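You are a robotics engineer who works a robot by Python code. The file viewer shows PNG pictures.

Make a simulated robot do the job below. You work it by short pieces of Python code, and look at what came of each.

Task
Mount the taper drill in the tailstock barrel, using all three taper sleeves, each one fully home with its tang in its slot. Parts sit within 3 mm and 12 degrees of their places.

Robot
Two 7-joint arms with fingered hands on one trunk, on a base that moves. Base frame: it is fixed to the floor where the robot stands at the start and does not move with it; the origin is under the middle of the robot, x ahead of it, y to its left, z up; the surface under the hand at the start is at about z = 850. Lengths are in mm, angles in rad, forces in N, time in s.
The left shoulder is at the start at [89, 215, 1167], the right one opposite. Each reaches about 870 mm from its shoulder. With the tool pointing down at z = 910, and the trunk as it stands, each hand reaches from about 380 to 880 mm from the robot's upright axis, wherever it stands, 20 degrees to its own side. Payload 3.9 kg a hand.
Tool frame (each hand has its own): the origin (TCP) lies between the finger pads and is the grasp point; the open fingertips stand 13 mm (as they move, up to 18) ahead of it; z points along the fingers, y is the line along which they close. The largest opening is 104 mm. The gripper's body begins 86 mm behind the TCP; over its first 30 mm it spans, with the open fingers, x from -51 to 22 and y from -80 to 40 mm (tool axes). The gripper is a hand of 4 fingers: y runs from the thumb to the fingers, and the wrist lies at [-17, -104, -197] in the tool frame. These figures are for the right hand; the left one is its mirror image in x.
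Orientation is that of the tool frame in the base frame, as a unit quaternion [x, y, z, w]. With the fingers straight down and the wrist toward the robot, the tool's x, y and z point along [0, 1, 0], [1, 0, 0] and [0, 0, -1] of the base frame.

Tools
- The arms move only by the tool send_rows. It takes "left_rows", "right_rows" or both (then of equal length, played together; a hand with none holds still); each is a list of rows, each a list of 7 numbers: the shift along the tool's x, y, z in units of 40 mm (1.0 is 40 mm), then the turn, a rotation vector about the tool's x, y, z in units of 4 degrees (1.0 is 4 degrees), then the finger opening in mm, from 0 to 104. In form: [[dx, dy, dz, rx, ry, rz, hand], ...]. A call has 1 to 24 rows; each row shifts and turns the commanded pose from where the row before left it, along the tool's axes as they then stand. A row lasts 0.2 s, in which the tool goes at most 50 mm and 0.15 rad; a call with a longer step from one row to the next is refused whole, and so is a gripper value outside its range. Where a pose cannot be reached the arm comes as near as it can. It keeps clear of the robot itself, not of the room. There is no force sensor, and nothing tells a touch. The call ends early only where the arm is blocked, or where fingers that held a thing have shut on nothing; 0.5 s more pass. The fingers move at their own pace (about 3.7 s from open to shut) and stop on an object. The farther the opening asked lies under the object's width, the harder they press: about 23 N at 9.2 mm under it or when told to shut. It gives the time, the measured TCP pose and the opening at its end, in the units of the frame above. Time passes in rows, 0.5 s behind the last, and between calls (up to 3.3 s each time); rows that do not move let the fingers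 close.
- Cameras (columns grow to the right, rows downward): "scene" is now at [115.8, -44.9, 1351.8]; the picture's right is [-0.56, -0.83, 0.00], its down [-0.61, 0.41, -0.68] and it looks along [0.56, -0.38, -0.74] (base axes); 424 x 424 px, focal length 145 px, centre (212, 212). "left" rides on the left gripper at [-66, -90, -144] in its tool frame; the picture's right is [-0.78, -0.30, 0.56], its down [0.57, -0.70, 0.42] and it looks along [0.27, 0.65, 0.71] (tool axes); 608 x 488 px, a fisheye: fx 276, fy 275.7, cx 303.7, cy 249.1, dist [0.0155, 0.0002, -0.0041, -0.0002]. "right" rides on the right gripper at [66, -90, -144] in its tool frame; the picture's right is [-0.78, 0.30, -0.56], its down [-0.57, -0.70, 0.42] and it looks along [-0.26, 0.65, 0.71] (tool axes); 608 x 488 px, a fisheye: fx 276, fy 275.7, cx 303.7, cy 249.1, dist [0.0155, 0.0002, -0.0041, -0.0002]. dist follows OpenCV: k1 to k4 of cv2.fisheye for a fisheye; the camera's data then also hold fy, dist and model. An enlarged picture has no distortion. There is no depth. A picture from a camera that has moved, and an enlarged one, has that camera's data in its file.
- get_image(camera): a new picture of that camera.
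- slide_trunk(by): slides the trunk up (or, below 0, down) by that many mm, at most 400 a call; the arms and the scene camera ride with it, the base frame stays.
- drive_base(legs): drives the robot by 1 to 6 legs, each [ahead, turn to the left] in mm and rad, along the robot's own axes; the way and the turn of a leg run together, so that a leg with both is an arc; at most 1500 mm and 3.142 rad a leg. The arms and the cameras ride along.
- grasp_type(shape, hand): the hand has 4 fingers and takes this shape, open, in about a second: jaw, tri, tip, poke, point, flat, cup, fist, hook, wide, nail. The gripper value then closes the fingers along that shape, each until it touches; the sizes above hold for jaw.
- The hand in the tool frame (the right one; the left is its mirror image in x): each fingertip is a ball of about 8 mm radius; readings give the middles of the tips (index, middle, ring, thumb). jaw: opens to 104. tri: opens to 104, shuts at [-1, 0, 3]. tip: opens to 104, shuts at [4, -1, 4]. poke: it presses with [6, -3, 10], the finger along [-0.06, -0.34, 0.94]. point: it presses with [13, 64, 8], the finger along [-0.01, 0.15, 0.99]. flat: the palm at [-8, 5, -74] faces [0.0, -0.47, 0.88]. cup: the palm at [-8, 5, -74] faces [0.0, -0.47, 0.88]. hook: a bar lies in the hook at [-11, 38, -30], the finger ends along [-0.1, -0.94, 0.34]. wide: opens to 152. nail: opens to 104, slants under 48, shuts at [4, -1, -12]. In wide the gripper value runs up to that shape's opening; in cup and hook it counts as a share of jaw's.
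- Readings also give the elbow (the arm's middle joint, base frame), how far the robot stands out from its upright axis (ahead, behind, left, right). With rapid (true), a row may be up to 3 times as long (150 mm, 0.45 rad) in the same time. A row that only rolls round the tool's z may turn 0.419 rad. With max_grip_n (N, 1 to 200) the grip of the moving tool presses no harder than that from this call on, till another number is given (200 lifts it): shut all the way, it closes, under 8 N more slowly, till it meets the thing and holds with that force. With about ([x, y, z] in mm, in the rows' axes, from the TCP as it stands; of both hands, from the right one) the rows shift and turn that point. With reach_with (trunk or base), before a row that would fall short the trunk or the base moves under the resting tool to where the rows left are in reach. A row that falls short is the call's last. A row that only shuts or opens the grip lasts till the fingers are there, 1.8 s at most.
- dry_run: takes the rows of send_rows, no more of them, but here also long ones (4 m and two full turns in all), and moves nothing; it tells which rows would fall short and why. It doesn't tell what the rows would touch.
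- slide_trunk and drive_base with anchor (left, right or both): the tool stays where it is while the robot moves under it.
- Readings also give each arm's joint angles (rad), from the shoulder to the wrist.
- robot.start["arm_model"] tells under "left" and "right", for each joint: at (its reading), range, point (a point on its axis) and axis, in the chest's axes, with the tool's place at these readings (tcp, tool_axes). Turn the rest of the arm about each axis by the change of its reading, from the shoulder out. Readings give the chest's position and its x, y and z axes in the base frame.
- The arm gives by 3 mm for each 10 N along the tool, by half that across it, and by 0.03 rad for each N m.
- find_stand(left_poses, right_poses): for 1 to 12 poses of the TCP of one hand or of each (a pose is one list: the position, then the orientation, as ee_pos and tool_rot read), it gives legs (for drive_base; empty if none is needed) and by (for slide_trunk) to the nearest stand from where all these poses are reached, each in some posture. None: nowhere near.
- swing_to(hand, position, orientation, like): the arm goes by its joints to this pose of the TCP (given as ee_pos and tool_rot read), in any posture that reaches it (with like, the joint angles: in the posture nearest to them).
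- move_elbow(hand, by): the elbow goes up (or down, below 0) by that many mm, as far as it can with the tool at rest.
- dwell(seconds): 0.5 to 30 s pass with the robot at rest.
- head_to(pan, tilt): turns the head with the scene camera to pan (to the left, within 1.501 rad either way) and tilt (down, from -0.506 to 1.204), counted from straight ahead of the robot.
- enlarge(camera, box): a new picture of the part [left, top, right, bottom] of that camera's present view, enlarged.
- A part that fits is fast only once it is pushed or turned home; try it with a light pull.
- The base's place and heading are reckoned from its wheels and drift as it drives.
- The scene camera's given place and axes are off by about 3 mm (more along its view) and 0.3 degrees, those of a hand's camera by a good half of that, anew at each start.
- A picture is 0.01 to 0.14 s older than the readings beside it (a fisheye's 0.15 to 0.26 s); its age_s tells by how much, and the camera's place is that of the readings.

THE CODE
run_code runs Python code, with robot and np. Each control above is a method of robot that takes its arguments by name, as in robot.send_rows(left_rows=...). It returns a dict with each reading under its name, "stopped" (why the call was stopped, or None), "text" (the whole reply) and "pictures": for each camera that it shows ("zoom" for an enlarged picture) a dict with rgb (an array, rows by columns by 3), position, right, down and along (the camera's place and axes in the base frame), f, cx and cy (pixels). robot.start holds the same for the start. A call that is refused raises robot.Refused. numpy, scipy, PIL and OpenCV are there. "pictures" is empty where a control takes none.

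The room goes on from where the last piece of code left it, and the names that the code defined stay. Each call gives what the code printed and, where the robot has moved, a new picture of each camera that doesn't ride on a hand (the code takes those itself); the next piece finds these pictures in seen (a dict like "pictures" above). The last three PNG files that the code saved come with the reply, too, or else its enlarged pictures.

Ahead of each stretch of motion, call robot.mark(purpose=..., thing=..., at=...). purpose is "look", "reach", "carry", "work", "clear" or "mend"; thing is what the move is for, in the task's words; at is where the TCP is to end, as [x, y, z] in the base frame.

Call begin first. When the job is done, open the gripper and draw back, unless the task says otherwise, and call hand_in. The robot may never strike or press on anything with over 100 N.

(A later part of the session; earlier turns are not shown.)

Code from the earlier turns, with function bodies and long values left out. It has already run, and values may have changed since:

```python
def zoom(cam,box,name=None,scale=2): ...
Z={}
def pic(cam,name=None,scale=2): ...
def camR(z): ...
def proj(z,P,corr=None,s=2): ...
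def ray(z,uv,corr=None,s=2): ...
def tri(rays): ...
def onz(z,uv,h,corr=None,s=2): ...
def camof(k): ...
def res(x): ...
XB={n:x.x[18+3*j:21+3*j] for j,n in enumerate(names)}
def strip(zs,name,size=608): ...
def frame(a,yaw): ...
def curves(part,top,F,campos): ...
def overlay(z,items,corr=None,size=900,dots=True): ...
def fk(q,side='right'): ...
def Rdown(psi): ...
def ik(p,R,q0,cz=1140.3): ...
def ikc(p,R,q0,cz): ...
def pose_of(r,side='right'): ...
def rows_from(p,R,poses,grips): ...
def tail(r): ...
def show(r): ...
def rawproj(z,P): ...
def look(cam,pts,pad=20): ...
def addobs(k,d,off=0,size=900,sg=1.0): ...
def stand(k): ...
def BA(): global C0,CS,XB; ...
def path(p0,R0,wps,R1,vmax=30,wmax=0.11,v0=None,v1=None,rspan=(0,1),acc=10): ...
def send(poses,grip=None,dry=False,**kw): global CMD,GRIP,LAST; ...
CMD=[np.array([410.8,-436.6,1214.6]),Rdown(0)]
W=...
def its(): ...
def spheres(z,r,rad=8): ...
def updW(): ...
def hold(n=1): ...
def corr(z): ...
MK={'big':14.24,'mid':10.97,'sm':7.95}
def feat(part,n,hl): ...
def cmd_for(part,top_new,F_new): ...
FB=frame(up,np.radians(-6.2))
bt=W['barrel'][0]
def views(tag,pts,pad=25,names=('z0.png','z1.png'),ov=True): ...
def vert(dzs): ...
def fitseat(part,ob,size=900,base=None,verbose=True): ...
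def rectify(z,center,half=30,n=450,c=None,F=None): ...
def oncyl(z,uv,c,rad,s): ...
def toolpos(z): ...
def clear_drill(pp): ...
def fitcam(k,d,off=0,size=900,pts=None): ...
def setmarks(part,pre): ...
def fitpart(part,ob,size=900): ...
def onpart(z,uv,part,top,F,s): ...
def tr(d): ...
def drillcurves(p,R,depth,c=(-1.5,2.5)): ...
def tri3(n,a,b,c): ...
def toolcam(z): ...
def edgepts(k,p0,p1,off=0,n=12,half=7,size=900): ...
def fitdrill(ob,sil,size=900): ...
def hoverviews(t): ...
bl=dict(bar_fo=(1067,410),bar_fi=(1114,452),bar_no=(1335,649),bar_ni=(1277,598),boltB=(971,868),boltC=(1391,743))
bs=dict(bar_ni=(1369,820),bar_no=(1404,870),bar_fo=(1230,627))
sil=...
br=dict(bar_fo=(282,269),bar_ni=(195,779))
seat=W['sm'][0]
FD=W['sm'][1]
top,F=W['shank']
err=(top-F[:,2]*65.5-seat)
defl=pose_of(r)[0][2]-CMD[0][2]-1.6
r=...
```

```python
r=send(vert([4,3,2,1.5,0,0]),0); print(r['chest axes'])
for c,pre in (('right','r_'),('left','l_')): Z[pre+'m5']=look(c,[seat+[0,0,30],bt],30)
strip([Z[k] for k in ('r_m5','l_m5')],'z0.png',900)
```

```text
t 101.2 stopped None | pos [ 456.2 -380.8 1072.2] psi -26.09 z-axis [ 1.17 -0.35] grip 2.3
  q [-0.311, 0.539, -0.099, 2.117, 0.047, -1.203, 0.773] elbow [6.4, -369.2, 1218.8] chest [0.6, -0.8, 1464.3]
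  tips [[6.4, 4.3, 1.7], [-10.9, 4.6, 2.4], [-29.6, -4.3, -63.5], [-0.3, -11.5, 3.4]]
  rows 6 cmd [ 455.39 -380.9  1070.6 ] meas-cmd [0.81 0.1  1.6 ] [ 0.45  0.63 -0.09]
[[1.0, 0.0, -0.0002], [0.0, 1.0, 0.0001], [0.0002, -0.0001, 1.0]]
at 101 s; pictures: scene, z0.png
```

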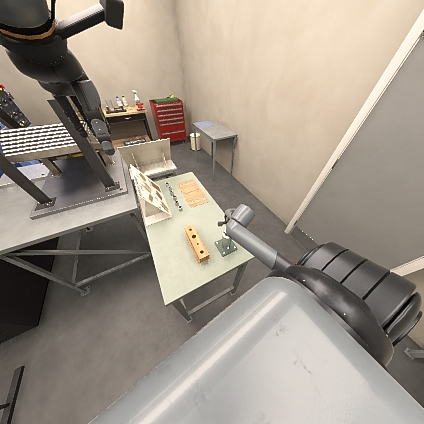

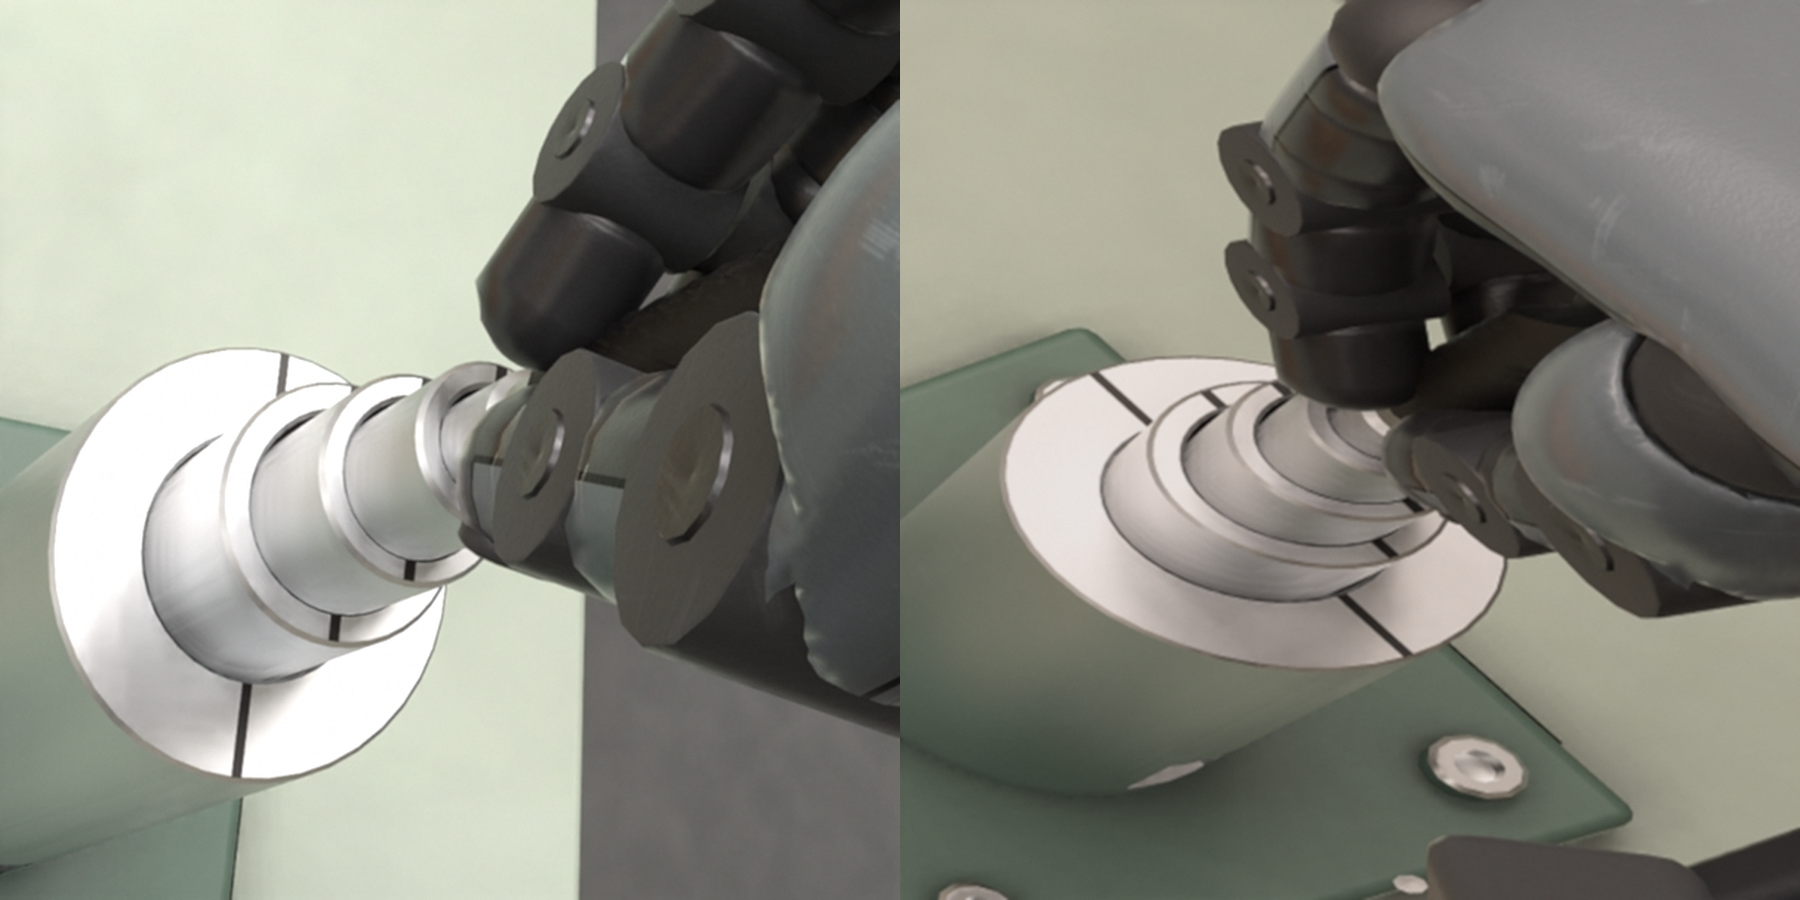

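```python
robot.mark(purpose='work',thing='taper drill',at=[456,-380,1064])
r=send(vert([-4,-5,-5,-4,0,0,0,0,6,5]),0); print(r['chest axes'])
end=np.array([475,-455,1222.])
robot.mark(purpose='clear',thing='taper drill',at=[float(v) for v in end])
r=send(hold(1),44)
p0=CMD[0].copy()
pp=path(*CMD,[p0+[0,0,60],(p0[0],p0[1],1180),(462,-405,1212),end],Rdown(0),vmax=22,acc=6,rspan=(0.5,1))
d=send(pp,44,dry=True)
if 'every row is in reach' in d['text'] and r['right_grip_width']>35:
    r=send(pp+[pp[-1]],44)
    for c,pre in (('right','r_'),('scene','s_'),('left','l_')): Z[pre+'f']=look(c,[seat+[0,0,20],bt],32)
    Z['s_fa']=look('scene',[seat+[0,0,170],bt-[0,0,130],XB['blk_fl'],XB['blk_nl']],30)
    strip([Z[k] for k in ('r_f','s_f')],'z0.png',900); strip([Z[k] for k in ('l_f','s_fa')],'z1.png',900)
```

```text
t 103.5 stopped None | pos [ 456.1 -379.9 1066.4] psi -26.09 z-axis [ 1.23 -0.45] grip 2.4
  q [-0.311, 0.534, -0.103, 2.103, 0.042, -1.189, 0.771] elbow [8.3, -365.1, 1219.0] chest [0.6, -0.6, 1464.0]
  tips [[6.4, 4.3, 1.7], [-10.9, 4.6, 2.4], [-29.6, -4.3, -63.5], [-0.3, -11.5, 3.4]]
  rows 10 cmd [ 455.39 -380.9  1063.6 ] meas-cmd [0.71 1.   2.8 ] [ 0.35  0.57 -0.09]
[[1.0, 0.0001, -0.0001], [-0.0001, 1.0, -0.0001], [0.0001, 0.0001, 1.0]]
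t 105.1 stopped None | pos [ 455.8 -381.1 1065.9] psi -26.08 z-axis [ 1.69 -0.97] grip 43.8
  q [-0.316, 0.531, -0.105, 2.101, 0.023, -1.175, 0.775] elbow [7.0, -361.9, 1219.0] chest [0.4, -0.5, 1464.3]
  tips [[9.3, 29.4, 3.4], [-10.7, 30.6, 3.9], [-29.8, -7.1, -54.1], [-0.6, -30.4, 2.5]]
  rows 1 cmd [ 455.39 -380.9  1063.6 ] meas-cmd [ 0.41 -0.2   2.3 ] [-0.17  0.11 -0.09]
13 rows; every row is in reach
right fingertips at the last pose, as now bent (base frame): [[504.0, -446.0, 1220.0], [505.0, -466.0, 1220.0], [468.0, -485.0, 1278.0], [444.0, -455.0, 1221.0]]
t 108.2 stopped None | pos [ 476.4 -455.3 1224.5] psi -0.16 z-axis [0.24 0.08] grip 43.8
  q [-0.148, 0.785, 0.367, 2.147, 0.841, -1.431, 0.141] elbow [57.9, -433.4, 1265.8] chest [0.6, -0.9, 1464.7]
  tips [[9.3, 29.4, 3.4], [-10.7, 30.6, 3.9], [-29.8, -7.1, -54.1], [-0.6, -30.4, 2.5]]
  rows 14 cmd [ 475. -455. 1222.] meas-cmd [ 1.4 -0.3  2.5] [ 0.08 -0.24 -0.16]
at 108 s; pictures: scene, z0.png, z1.png
```

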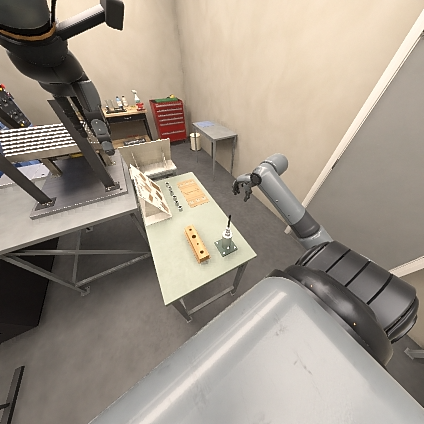

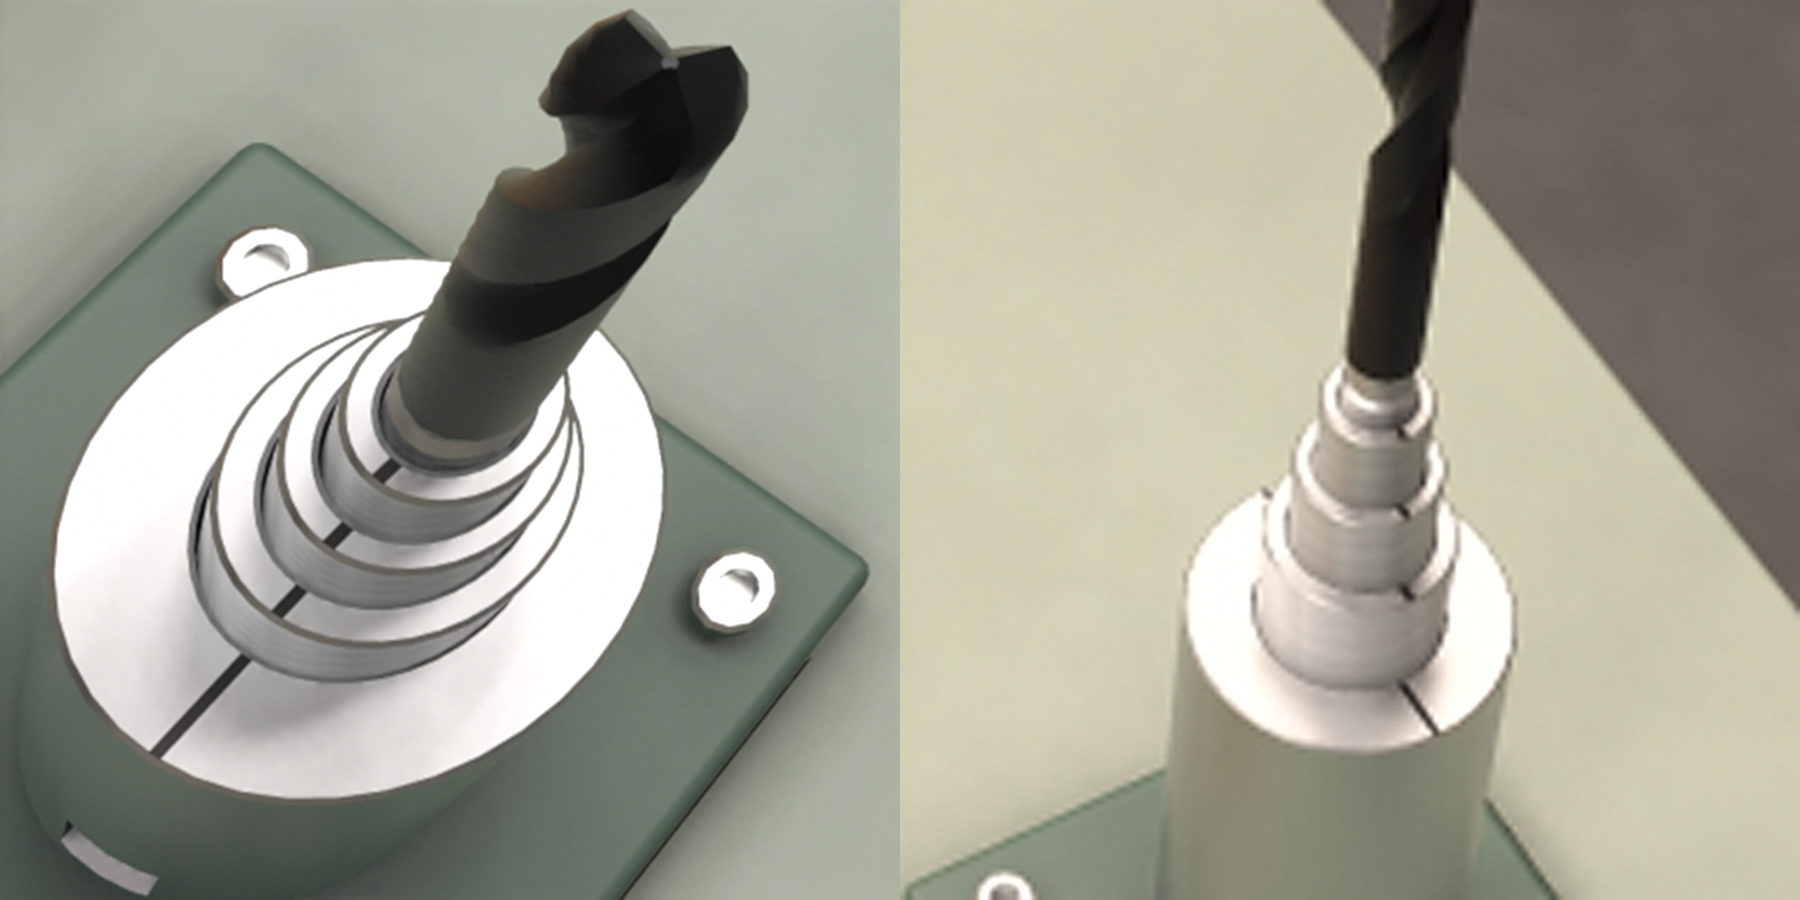

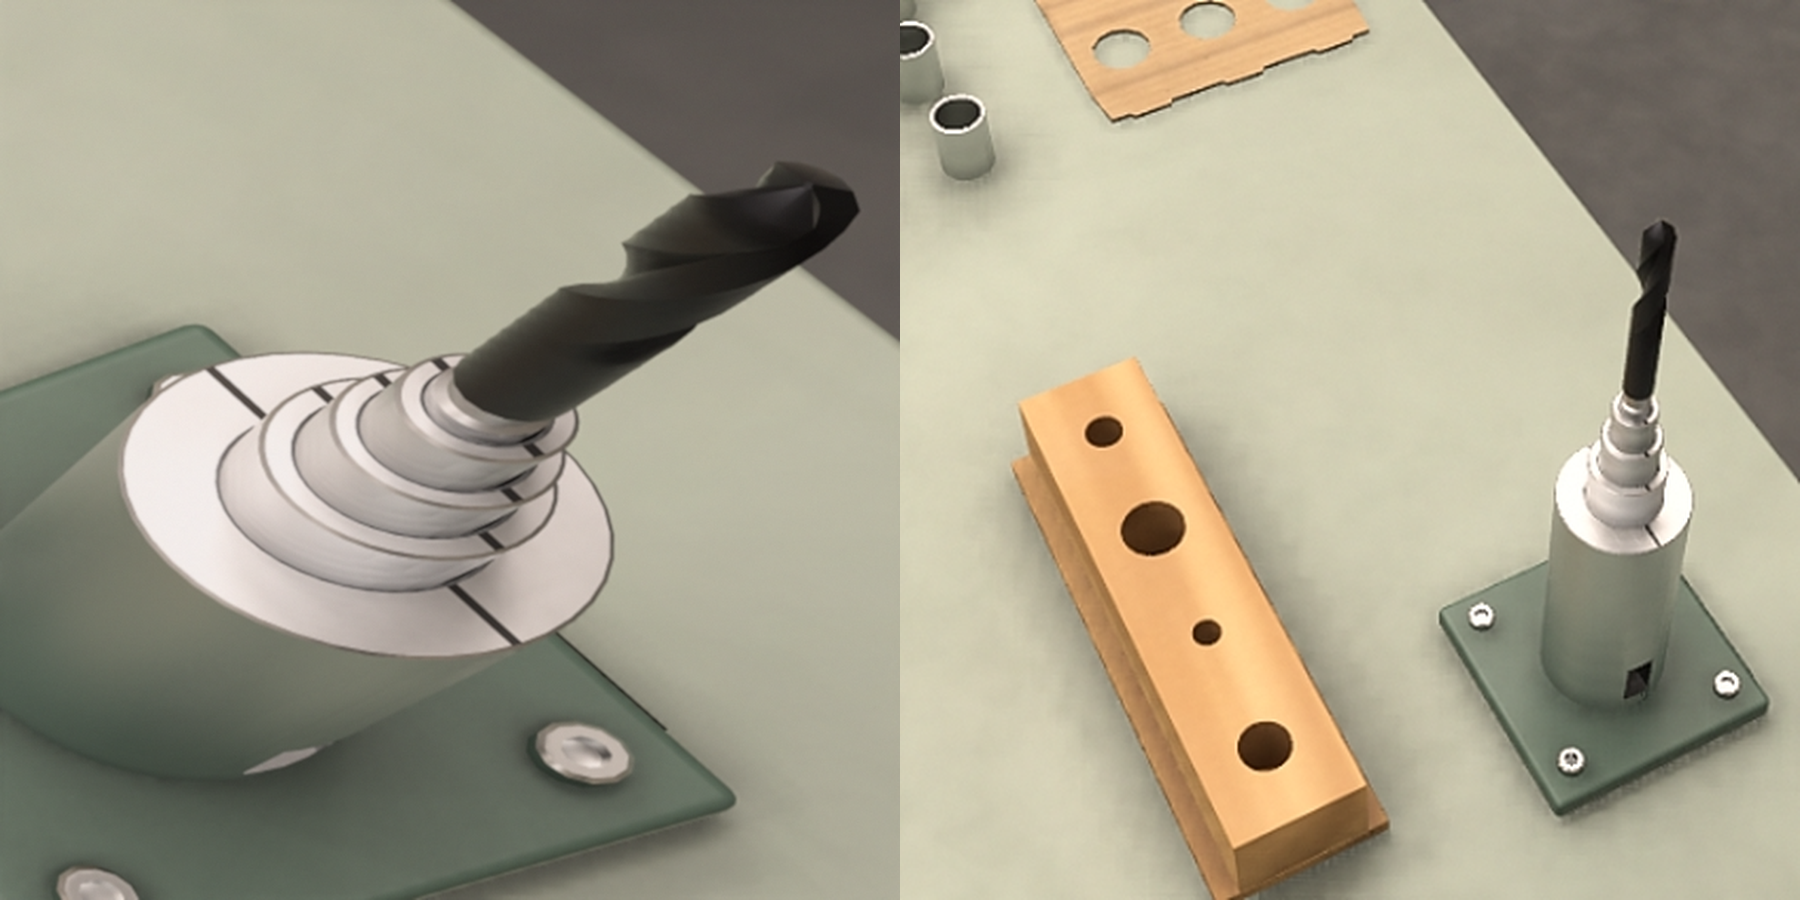

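```python
fitcam('r_f',dict(bar_no=(155,754),bar_ni=(247,658),boltA=(264,263),boltD=(734,591)))
fitcam('s_f',dict(bar_no=(1438,733),bar_ni=(1403,684),bar_fo=(1264,490)),900)
fitcam('l_f',dict(bar_fo=(211,368),bar_fi=(263,416),bar_no=(520,643),bar_ni=(453,586),boltC=(585,753)))
tip,e=tr({'r_f':(0,(670,63)),'l_f':(0,(812,184))}); print('drill tip rel barrel',tip-bt,e)
for n,a,b,c in (('big',(289,601),(1409,593),(491,542)),('mid',(340,535),(1403,511),(511,494)),('sm',(387,470),(1403,432),(533,450))):
    X,e=tr({'r_f':(0,a),'s_f':(900,b),'l_f':(0,c)}); q=FB.T@(X-bt); print(n,'near mark',q,'centre off',q[0]+MK[n],np.round(e,2))
for n,a,b,h in (('big',(322,393),(491,542),22.4),('mid',(382,379),(511,494),41),('sm',(441,364),(533,450),58.2)):
    A,B=[onz(Z['l_f'],uv,bt[2]+h,corr(Z['l_f']),900/608) for uv in (a,b)]; print(n,'yaw',np.degrees(np.arctan2(*(A-B)[1::-1])),(A+B)/2-bt)
ax=tip-(bt+[0,0,-4]); ax/=np.linalg.norm(ax); W['shank']=(tip-ax*104.5,frame(ax,np.radians(-5)))
Z['s_f2']=look('scene',[seat+[0,0,110],seat-[0,0,20]],15); Z['s_f2']['corr']=Z['s_f']['corr']
blk=np.array([XB[k] for k in ('blk_nl','blk_nr','blk_fr','blk_fl','blk_nl')]); Z['s_fa']['corr']=Z['s_f']['corr']
strip([overlay(Z['s_f2'],its()[4:]+[np.array([tip,tip-ax*5])],corr(Z['s_f2'])),overlay(Z['s_fa'],[blk],corr(Z['s_fa']))],'z0.png',900)
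```

```text
cam fit [1.41 0.77 1.9 ] [ 0.2  -0.07 -0.03] res [ 1.79  1.39 -0.48 -0.38 -0.08  0.26 -1.55 -1.59]
cam fit [-0.01 -0.14  0.13] [0.03 0.01 0.01] res [ 0.1   0.19 -0.72 -0.48  0.64  0.26]
cam fit [0.55 0.35 0.34] [ 0.01 -0.05  0.05] res [-2.3  -1.07  3.94  3.94 -1.14 -0.81  0.07 -1.78 -0.43 -0.09]
drill tip rel barrel [  1.14  -1.04 164.94] [np.float64(0.32165465384931347), np.float64(0.3216546538494795)]
big near mark [-14.    -0.29  22.52] centre off 0.23715356903142215 [0.18 0.29 0.37]
mid near mark [-9.99 -0.27 40.42] centre off 0.9817140133128284 [0.16 0.17 0.23]
sm near mark [-6.83 -0.25 57.83] centre off 1.120950278755564 [0.15 0.23 0.37]
big yaw -6.719162442730989 [ 0.26 -0.13 22.4 ]
mid yaw -7.696521854205415 [ 0.56 -0.23 41.  ]
sm yaw -9.841597283062963 [ 0.7  -0.32 58.2 ]
at 108 s; pictures: z0.png
```

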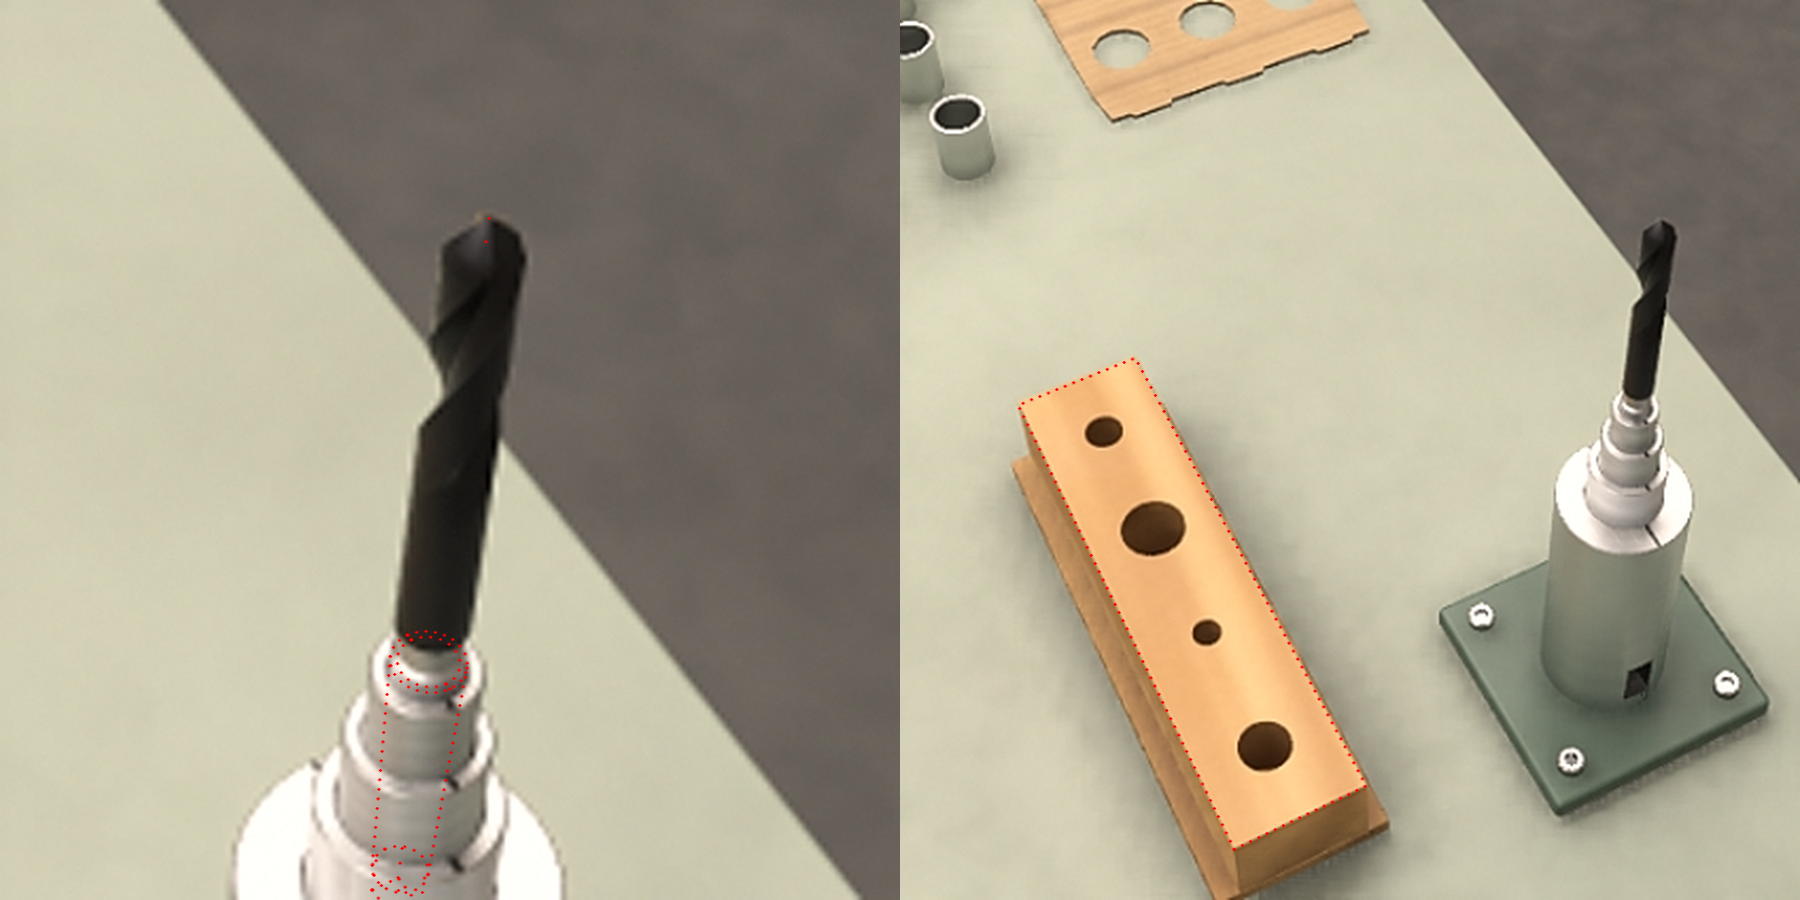

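Request:
hand_in()

```text
Handed in.
```

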